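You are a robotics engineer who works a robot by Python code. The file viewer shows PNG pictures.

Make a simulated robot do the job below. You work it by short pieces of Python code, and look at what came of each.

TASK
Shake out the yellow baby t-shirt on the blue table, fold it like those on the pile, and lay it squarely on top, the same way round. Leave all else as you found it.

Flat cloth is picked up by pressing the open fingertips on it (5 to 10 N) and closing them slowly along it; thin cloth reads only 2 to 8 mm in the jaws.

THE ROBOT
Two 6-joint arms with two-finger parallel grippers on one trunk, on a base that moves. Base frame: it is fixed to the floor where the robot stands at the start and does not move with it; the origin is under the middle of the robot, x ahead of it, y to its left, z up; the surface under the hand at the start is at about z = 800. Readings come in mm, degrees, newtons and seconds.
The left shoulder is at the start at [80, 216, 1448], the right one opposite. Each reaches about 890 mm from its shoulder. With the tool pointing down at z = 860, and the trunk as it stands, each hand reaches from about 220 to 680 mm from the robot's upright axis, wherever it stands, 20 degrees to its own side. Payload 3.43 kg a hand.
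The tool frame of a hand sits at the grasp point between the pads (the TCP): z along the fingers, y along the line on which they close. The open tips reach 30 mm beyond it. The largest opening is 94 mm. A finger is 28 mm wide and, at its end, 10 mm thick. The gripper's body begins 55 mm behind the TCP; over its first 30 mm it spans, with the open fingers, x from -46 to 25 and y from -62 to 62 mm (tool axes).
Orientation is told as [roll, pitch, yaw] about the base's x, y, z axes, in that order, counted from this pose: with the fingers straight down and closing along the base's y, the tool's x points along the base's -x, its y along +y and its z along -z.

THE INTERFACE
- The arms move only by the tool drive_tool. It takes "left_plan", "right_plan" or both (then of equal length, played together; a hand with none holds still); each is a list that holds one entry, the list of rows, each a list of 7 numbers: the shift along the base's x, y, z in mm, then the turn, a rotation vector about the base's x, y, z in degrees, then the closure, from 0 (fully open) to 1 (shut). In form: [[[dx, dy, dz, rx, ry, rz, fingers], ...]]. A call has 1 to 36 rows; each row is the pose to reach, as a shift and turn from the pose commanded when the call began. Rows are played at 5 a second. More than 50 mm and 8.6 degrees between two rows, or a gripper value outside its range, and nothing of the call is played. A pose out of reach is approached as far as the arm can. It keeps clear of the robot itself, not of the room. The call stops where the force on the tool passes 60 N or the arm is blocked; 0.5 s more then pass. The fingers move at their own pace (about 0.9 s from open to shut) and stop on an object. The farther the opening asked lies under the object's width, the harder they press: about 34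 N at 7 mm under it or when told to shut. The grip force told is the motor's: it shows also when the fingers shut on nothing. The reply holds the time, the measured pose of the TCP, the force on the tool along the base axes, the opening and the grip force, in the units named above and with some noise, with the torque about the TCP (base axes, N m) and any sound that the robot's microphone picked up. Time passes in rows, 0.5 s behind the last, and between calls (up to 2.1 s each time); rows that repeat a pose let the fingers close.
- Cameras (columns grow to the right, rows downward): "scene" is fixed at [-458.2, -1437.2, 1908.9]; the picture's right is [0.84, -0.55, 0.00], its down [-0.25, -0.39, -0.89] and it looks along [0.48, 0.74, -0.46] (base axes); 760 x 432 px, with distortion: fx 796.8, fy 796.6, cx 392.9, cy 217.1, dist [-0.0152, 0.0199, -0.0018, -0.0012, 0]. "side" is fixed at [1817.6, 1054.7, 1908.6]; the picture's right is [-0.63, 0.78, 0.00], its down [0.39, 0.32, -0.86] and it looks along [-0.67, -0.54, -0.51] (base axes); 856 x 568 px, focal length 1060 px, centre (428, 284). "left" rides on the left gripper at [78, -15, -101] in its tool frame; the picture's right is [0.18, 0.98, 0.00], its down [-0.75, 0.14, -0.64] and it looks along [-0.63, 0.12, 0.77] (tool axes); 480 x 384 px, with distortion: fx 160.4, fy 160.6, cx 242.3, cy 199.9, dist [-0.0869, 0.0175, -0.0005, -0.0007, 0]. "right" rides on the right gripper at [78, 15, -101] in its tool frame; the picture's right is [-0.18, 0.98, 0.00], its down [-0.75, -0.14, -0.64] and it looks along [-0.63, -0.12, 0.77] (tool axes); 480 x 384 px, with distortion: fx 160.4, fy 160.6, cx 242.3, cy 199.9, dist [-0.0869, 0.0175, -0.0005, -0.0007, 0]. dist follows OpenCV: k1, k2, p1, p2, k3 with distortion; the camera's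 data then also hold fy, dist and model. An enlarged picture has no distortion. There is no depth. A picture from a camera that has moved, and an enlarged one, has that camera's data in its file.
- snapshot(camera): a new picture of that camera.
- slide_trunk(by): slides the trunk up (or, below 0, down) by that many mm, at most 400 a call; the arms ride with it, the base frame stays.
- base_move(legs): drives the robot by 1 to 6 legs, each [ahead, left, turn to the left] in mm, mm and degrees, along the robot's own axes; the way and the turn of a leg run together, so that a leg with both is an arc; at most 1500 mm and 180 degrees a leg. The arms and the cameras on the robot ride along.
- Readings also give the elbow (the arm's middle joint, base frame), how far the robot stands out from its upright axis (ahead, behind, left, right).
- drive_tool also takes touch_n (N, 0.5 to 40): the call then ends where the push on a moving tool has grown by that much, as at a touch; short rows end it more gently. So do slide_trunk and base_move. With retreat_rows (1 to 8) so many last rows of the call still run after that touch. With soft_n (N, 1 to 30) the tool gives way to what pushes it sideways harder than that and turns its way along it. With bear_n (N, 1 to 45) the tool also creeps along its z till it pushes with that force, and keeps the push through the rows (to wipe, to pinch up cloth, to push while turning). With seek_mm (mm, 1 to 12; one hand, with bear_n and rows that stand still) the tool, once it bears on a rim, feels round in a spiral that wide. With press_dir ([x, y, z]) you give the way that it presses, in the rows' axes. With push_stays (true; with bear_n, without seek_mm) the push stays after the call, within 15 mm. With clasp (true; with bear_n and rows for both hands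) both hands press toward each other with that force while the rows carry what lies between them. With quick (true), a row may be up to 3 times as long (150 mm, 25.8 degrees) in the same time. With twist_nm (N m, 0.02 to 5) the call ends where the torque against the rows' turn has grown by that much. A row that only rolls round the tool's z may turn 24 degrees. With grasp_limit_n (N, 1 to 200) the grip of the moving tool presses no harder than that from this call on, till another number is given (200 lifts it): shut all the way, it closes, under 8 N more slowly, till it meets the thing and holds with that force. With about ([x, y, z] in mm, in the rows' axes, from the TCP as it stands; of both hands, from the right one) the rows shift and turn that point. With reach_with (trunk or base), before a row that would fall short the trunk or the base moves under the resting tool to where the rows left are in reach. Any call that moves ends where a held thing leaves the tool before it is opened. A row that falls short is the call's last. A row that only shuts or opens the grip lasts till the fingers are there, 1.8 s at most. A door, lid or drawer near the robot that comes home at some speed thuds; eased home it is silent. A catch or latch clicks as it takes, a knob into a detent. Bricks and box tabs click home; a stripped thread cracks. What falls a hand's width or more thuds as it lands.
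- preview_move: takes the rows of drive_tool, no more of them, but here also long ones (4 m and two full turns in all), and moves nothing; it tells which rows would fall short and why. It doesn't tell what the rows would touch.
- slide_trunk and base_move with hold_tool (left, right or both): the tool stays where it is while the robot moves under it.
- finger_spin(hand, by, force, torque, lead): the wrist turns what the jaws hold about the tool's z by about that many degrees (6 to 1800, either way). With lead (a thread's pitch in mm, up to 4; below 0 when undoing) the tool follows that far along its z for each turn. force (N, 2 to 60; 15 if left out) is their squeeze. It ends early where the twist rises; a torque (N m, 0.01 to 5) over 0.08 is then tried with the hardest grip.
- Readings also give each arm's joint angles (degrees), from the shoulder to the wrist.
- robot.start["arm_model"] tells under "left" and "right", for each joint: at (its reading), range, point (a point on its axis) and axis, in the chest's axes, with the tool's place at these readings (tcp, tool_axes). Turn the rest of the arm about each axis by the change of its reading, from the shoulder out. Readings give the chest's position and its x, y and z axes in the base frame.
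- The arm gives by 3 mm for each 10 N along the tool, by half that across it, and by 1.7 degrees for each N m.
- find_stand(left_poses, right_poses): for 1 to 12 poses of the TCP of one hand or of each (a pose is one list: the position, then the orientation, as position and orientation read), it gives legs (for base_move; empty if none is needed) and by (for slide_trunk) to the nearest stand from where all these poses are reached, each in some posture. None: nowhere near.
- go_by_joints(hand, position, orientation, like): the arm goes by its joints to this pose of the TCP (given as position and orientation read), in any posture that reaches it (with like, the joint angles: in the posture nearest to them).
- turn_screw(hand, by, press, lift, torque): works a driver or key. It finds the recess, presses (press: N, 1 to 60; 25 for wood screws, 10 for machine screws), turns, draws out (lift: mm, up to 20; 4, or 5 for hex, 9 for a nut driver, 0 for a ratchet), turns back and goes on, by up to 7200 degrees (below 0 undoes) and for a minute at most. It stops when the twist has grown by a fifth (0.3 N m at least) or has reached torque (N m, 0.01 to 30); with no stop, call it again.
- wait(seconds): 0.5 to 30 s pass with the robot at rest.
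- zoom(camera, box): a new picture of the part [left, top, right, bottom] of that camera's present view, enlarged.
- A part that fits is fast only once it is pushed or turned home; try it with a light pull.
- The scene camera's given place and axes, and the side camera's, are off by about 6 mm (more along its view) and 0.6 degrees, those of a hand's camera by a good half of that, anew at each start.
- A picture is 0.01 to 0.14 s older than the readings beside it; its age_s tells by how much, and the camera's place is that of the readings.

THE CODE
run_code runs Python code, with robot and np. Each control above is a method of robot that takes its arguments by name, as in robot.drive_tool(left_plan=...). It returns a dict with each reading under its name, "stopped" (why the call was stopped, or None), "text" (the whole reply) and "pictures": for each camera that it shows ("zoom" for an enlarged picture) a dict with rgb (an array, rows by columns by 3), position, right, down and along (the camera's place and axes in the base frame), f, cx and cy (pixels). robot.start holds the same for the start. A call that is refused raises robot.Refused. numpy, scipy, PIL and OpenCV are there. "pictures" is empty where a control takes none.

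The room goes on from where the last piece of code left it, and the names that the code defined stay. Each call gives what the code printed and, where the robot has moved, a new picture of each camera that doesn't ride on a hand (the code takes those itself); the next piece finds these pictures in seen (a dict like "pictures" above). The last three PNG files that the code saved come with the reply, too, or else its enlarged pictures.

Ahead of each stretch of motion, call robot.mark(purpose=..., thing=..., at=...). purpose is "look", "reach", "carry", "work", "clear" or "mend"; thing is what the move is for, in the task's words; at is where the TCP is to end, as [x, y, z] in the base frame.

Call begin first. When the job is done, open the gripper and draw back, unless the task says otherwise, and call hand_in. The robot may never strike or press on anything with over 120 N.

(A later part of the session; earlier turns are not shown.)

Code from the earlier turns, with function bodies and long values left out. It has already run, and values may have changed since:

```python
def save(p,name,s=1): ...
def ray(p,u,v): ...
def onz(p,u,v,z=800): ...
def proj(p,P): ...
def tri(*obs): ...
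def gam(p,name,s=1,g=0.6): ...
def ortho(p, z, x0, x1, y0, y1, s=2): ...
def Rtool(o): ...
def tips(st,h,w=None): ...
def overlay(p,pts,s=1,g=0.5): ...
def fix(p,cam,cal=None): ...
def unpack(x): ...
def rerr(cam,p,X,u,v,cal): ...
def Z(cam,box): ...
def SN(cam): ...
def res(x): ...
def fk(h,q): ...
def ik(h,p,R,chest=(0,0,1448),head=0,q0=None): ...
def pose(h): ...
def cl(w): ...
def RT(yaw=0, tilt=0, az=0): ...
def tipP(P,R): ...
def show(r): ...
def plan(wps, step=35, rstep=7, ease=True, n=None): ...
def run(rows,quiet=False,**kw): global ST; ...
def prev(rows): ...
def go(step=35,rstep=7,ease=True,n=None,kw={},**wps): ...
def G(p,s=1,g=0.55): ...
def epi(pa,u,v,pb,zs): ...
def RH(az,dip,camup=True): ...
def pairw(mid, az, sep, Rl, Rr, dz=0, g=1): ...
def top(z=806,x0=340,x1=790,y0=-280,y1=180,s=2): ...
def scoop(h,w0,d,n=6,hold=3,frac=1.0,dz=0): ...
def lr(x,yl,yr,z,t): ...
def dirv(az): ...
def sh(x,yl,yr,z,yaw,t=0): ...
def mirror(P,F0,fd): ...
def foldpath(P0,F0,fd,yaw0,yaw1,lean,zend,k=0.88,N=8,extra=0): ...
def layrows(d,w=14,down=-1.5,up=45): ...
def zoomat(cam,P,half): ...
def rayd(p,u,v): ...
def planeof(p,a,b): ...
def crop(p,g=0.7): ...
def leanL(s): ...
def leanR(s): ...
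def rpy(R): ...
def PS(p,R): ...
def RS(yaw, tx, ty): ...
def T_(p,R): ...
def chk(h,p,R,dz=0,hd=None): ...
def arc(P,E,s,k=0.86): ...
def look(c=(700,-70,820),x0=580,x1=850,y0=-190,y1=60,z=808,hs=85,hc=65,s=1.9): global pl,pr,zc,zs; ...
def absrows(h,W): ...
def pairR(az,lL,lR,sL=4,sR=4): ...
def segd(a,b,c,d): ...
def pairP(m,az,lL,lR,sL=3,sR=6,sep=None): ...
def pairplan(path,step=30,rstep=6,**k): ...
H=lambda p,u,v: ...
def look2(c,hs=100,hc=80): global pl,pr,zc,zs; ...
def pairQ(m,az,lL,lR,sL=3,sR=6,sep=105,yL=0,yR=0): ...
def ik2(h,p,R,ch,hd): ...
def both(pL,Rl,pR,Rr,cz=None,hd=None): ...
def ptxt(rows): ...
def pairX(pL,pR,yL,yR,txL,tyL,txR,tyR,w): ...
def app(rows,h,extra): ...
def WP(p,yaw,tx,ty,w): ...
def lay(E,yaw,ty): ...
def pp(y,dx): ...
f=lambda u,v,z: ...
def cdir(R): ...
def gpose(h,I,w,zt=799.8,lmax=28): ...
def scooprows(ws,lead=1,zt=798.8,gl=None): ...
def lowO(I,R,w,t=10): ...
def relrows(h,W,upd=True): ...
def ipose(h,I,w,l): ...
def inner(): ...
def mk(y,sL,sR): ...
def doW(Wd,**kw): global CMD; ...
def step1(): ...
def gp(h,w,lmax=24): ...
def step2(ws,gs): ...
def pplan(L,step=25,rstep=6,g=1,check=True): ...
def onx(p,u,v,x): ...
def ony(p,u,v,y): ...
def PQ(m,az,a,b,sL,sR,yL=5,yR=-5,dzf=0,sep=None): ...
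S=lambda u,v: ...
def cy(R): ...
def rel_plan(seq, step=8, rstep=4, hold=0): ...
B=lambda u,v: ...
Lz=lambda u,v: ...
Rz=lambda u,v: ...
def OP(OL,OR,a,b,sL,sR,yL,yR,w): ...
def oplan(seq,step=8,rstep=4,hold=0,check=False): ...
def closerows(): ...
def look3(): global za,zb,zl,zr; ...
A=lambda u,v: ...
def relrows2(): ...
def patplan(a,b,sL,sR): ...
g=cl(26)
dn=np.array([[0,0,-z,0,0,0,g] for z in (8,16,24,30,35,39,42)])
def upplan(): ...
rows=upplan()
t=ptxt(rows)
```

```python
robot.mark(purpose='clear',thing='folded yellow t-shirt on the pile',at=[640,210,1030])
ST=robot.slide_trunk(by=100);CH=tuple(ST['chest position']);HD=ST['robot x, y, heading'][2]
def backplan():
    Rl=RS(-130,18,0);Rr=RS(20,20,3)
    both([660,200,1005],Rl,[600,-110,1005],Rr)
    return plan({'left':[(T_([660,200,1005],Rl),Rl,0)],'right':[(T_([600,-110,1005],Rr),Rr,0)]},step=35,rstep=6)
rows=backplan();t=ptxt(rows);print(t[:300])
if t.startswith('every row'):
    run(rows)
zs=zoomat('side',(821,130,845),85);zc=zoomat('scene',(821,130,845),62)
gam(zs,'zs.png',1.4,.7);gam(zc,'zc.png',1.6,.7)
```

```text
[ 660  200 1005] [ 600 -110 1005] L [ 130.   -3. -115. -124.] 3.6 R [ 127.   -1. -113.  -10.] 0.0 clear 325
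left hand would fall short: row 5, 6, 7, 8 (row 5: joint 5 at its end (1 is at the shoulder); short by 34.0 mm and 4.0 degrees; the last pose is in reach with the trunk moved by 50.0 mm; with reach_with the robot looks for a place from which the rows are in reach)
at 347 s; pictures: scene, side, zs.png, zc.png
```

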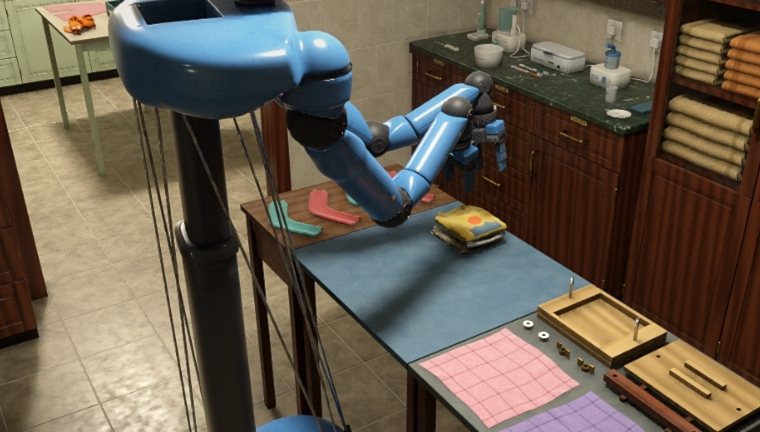

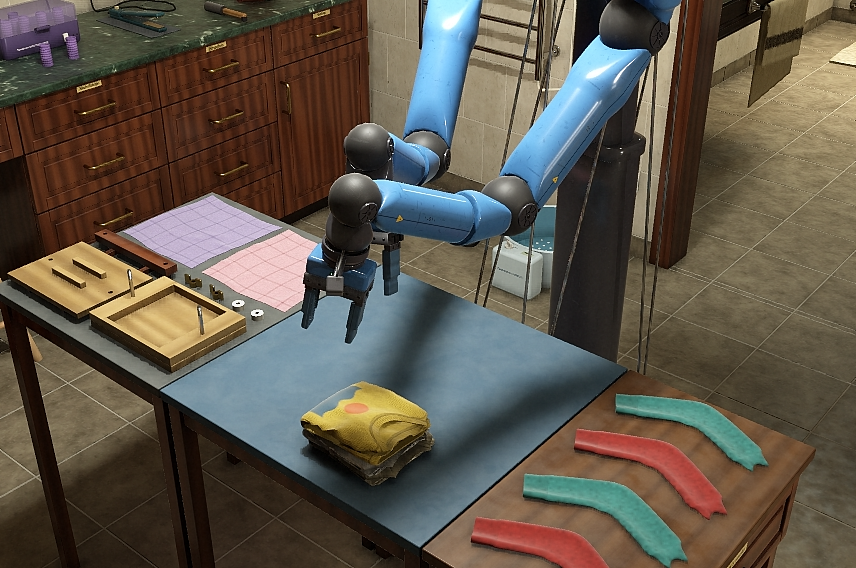

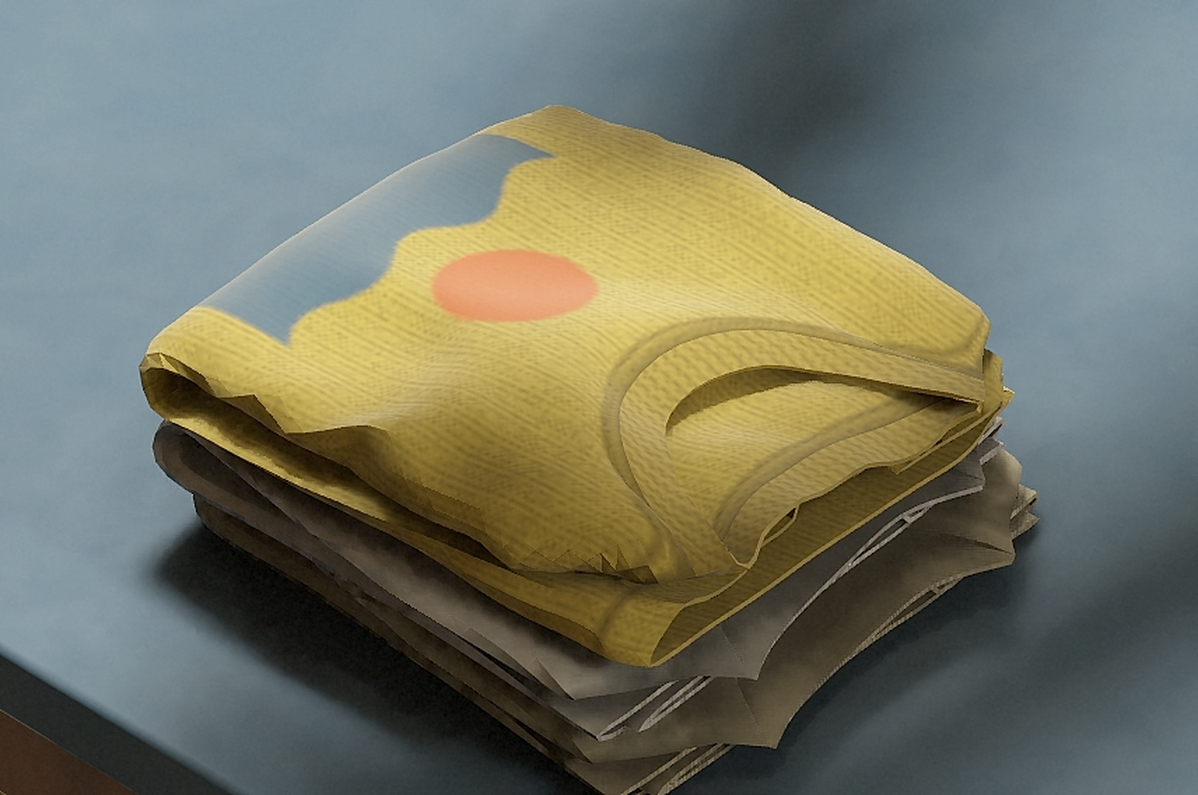

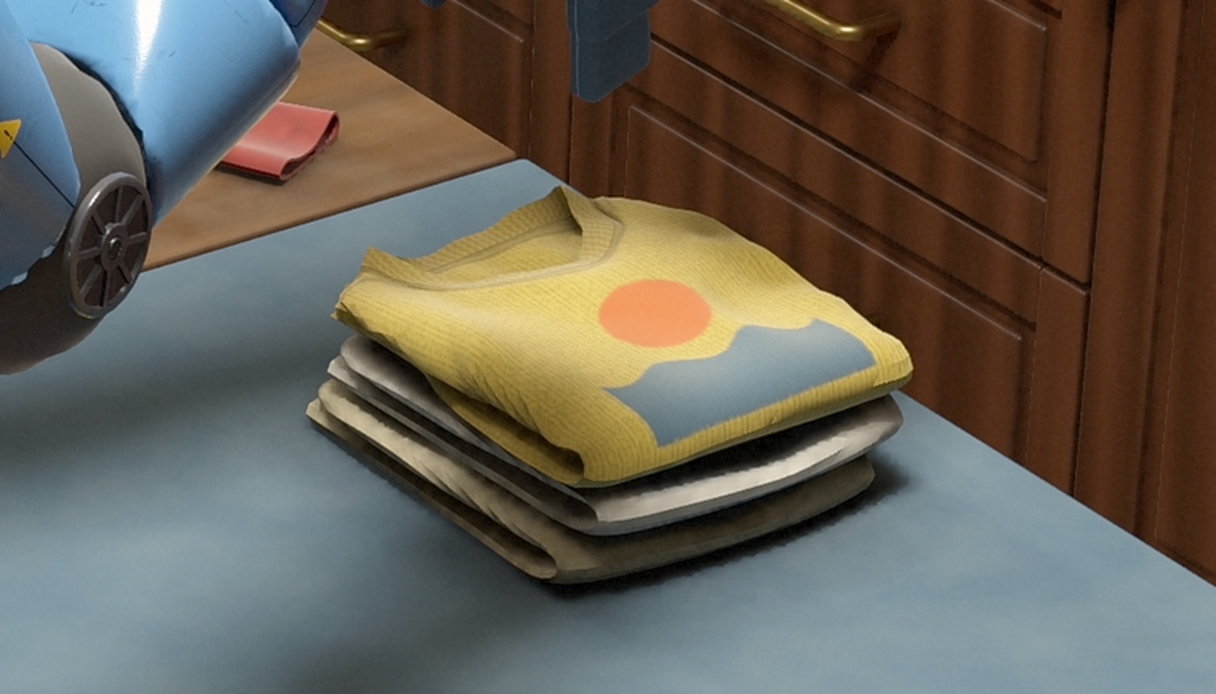

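```python
def backplan():
    Rl=RS(-130,28,0);Rr=RS(20,24,3)
    both([680,210,1000],Rl,[610,-110,1000],Rr)
    return plan({'left':[(T_([680,210,1000],Rl),Rl,0)],'right':[(T_([610,-110,1000],Rr),Rr,0)]},step=35,rstep=6)
rows=backplan();t=ptxt(rows);print(t[:300])
if t.startswith('every row'):
    robot.mark(purpose='clear',thing='folded yellow t-shirt on the pile',at=[666,210,1026])
    run(rows)
sd=SN('side');sc=SN('scene')
st=robot.start['pictures']
save({'rgb':np.hstack([G(st['side'],1,.85),G(sd,1,.85)])},'cmp_side.png')
save({'rgb':np.hstack([G(st['scene'],1.2,.8),G(sc,1.2,.8)])},'cmp_scene.png')
```

```text
[ 680  210 1000] [ 610 -110 1000] L [ 131.   -3. -103. -125.] 0.0 R [ 127.   -2. -107.  -10.] 0.0 clear 332
every row is in reach
stopped: None t 349.2
left [ 665.3  210.4 1026.4] [22.3, 17.9, -126.1] tip [ 679.3  210.6 1000.4] F [-0.8, -0.1, 0.9] w 94.0 g 0.1 q [4.0, -1.0, 0.0, 131.0, -4.0, -103.0, -125.0]
right [ 597.4 -111.9 1028.1] [-5.9, -23.7, 21.5] tip [ 609.5 -110.4 1001.2] F [1.8, 2.0, 0.7] w 91.4 g 0.2 q [-21.0, 4.0, 0.0, 127.0, -1.0, -107.0, -11.0]
chest [152.9, 46.0, 1390.4] [155.4, 46.8, -10.7] []
at 349 s; pictures: scene, side, cmp_side.png, cmp_scene.png
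```

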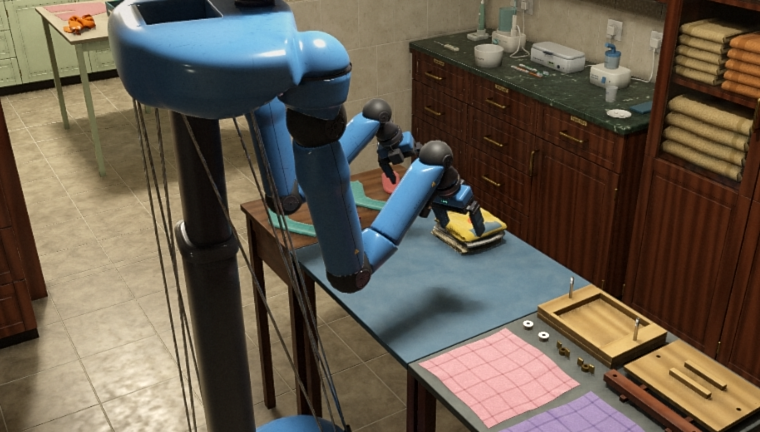

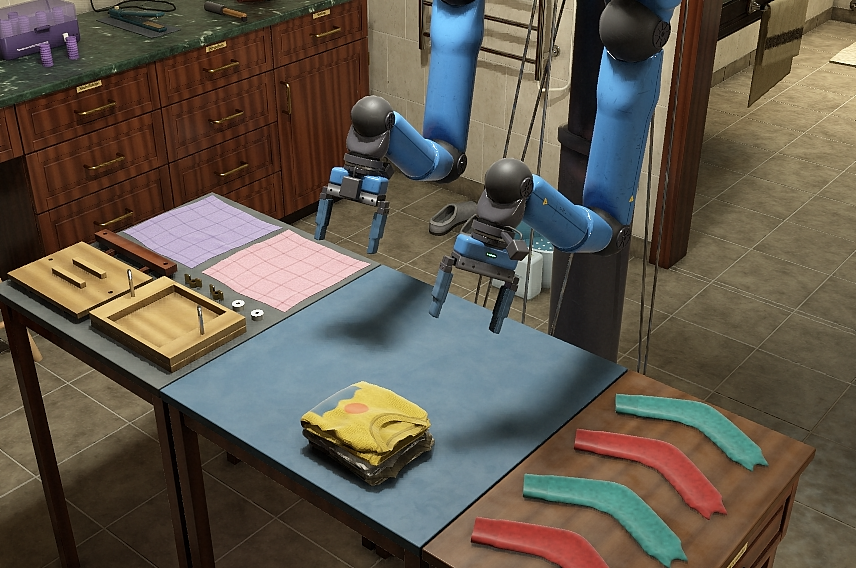

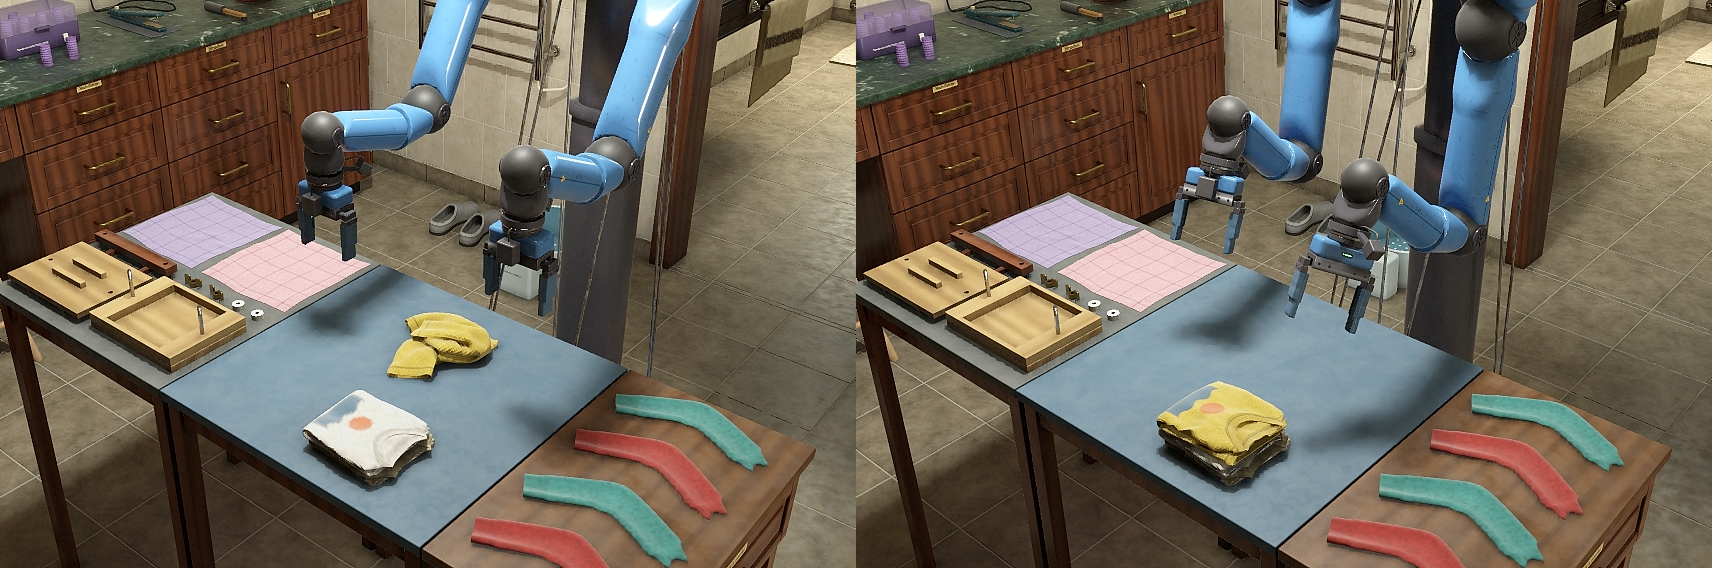

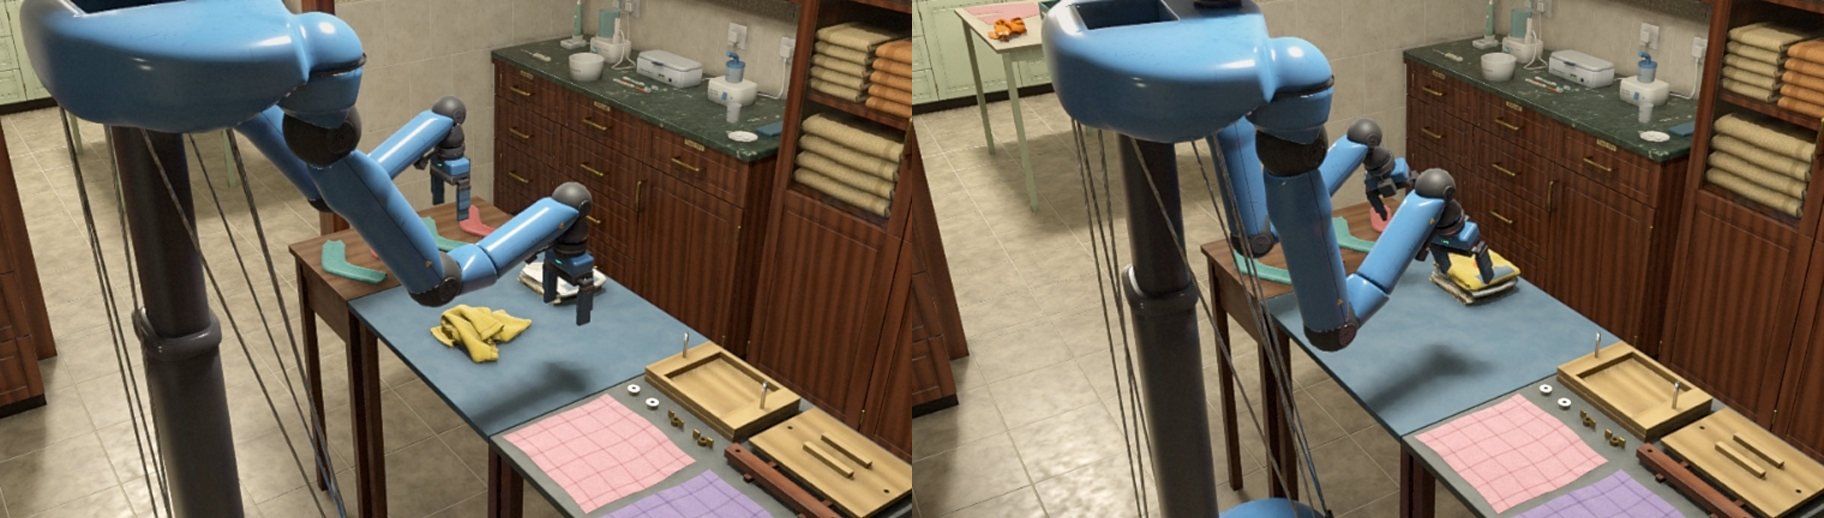

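Request:
hand_in()

```text
Handed in.
```

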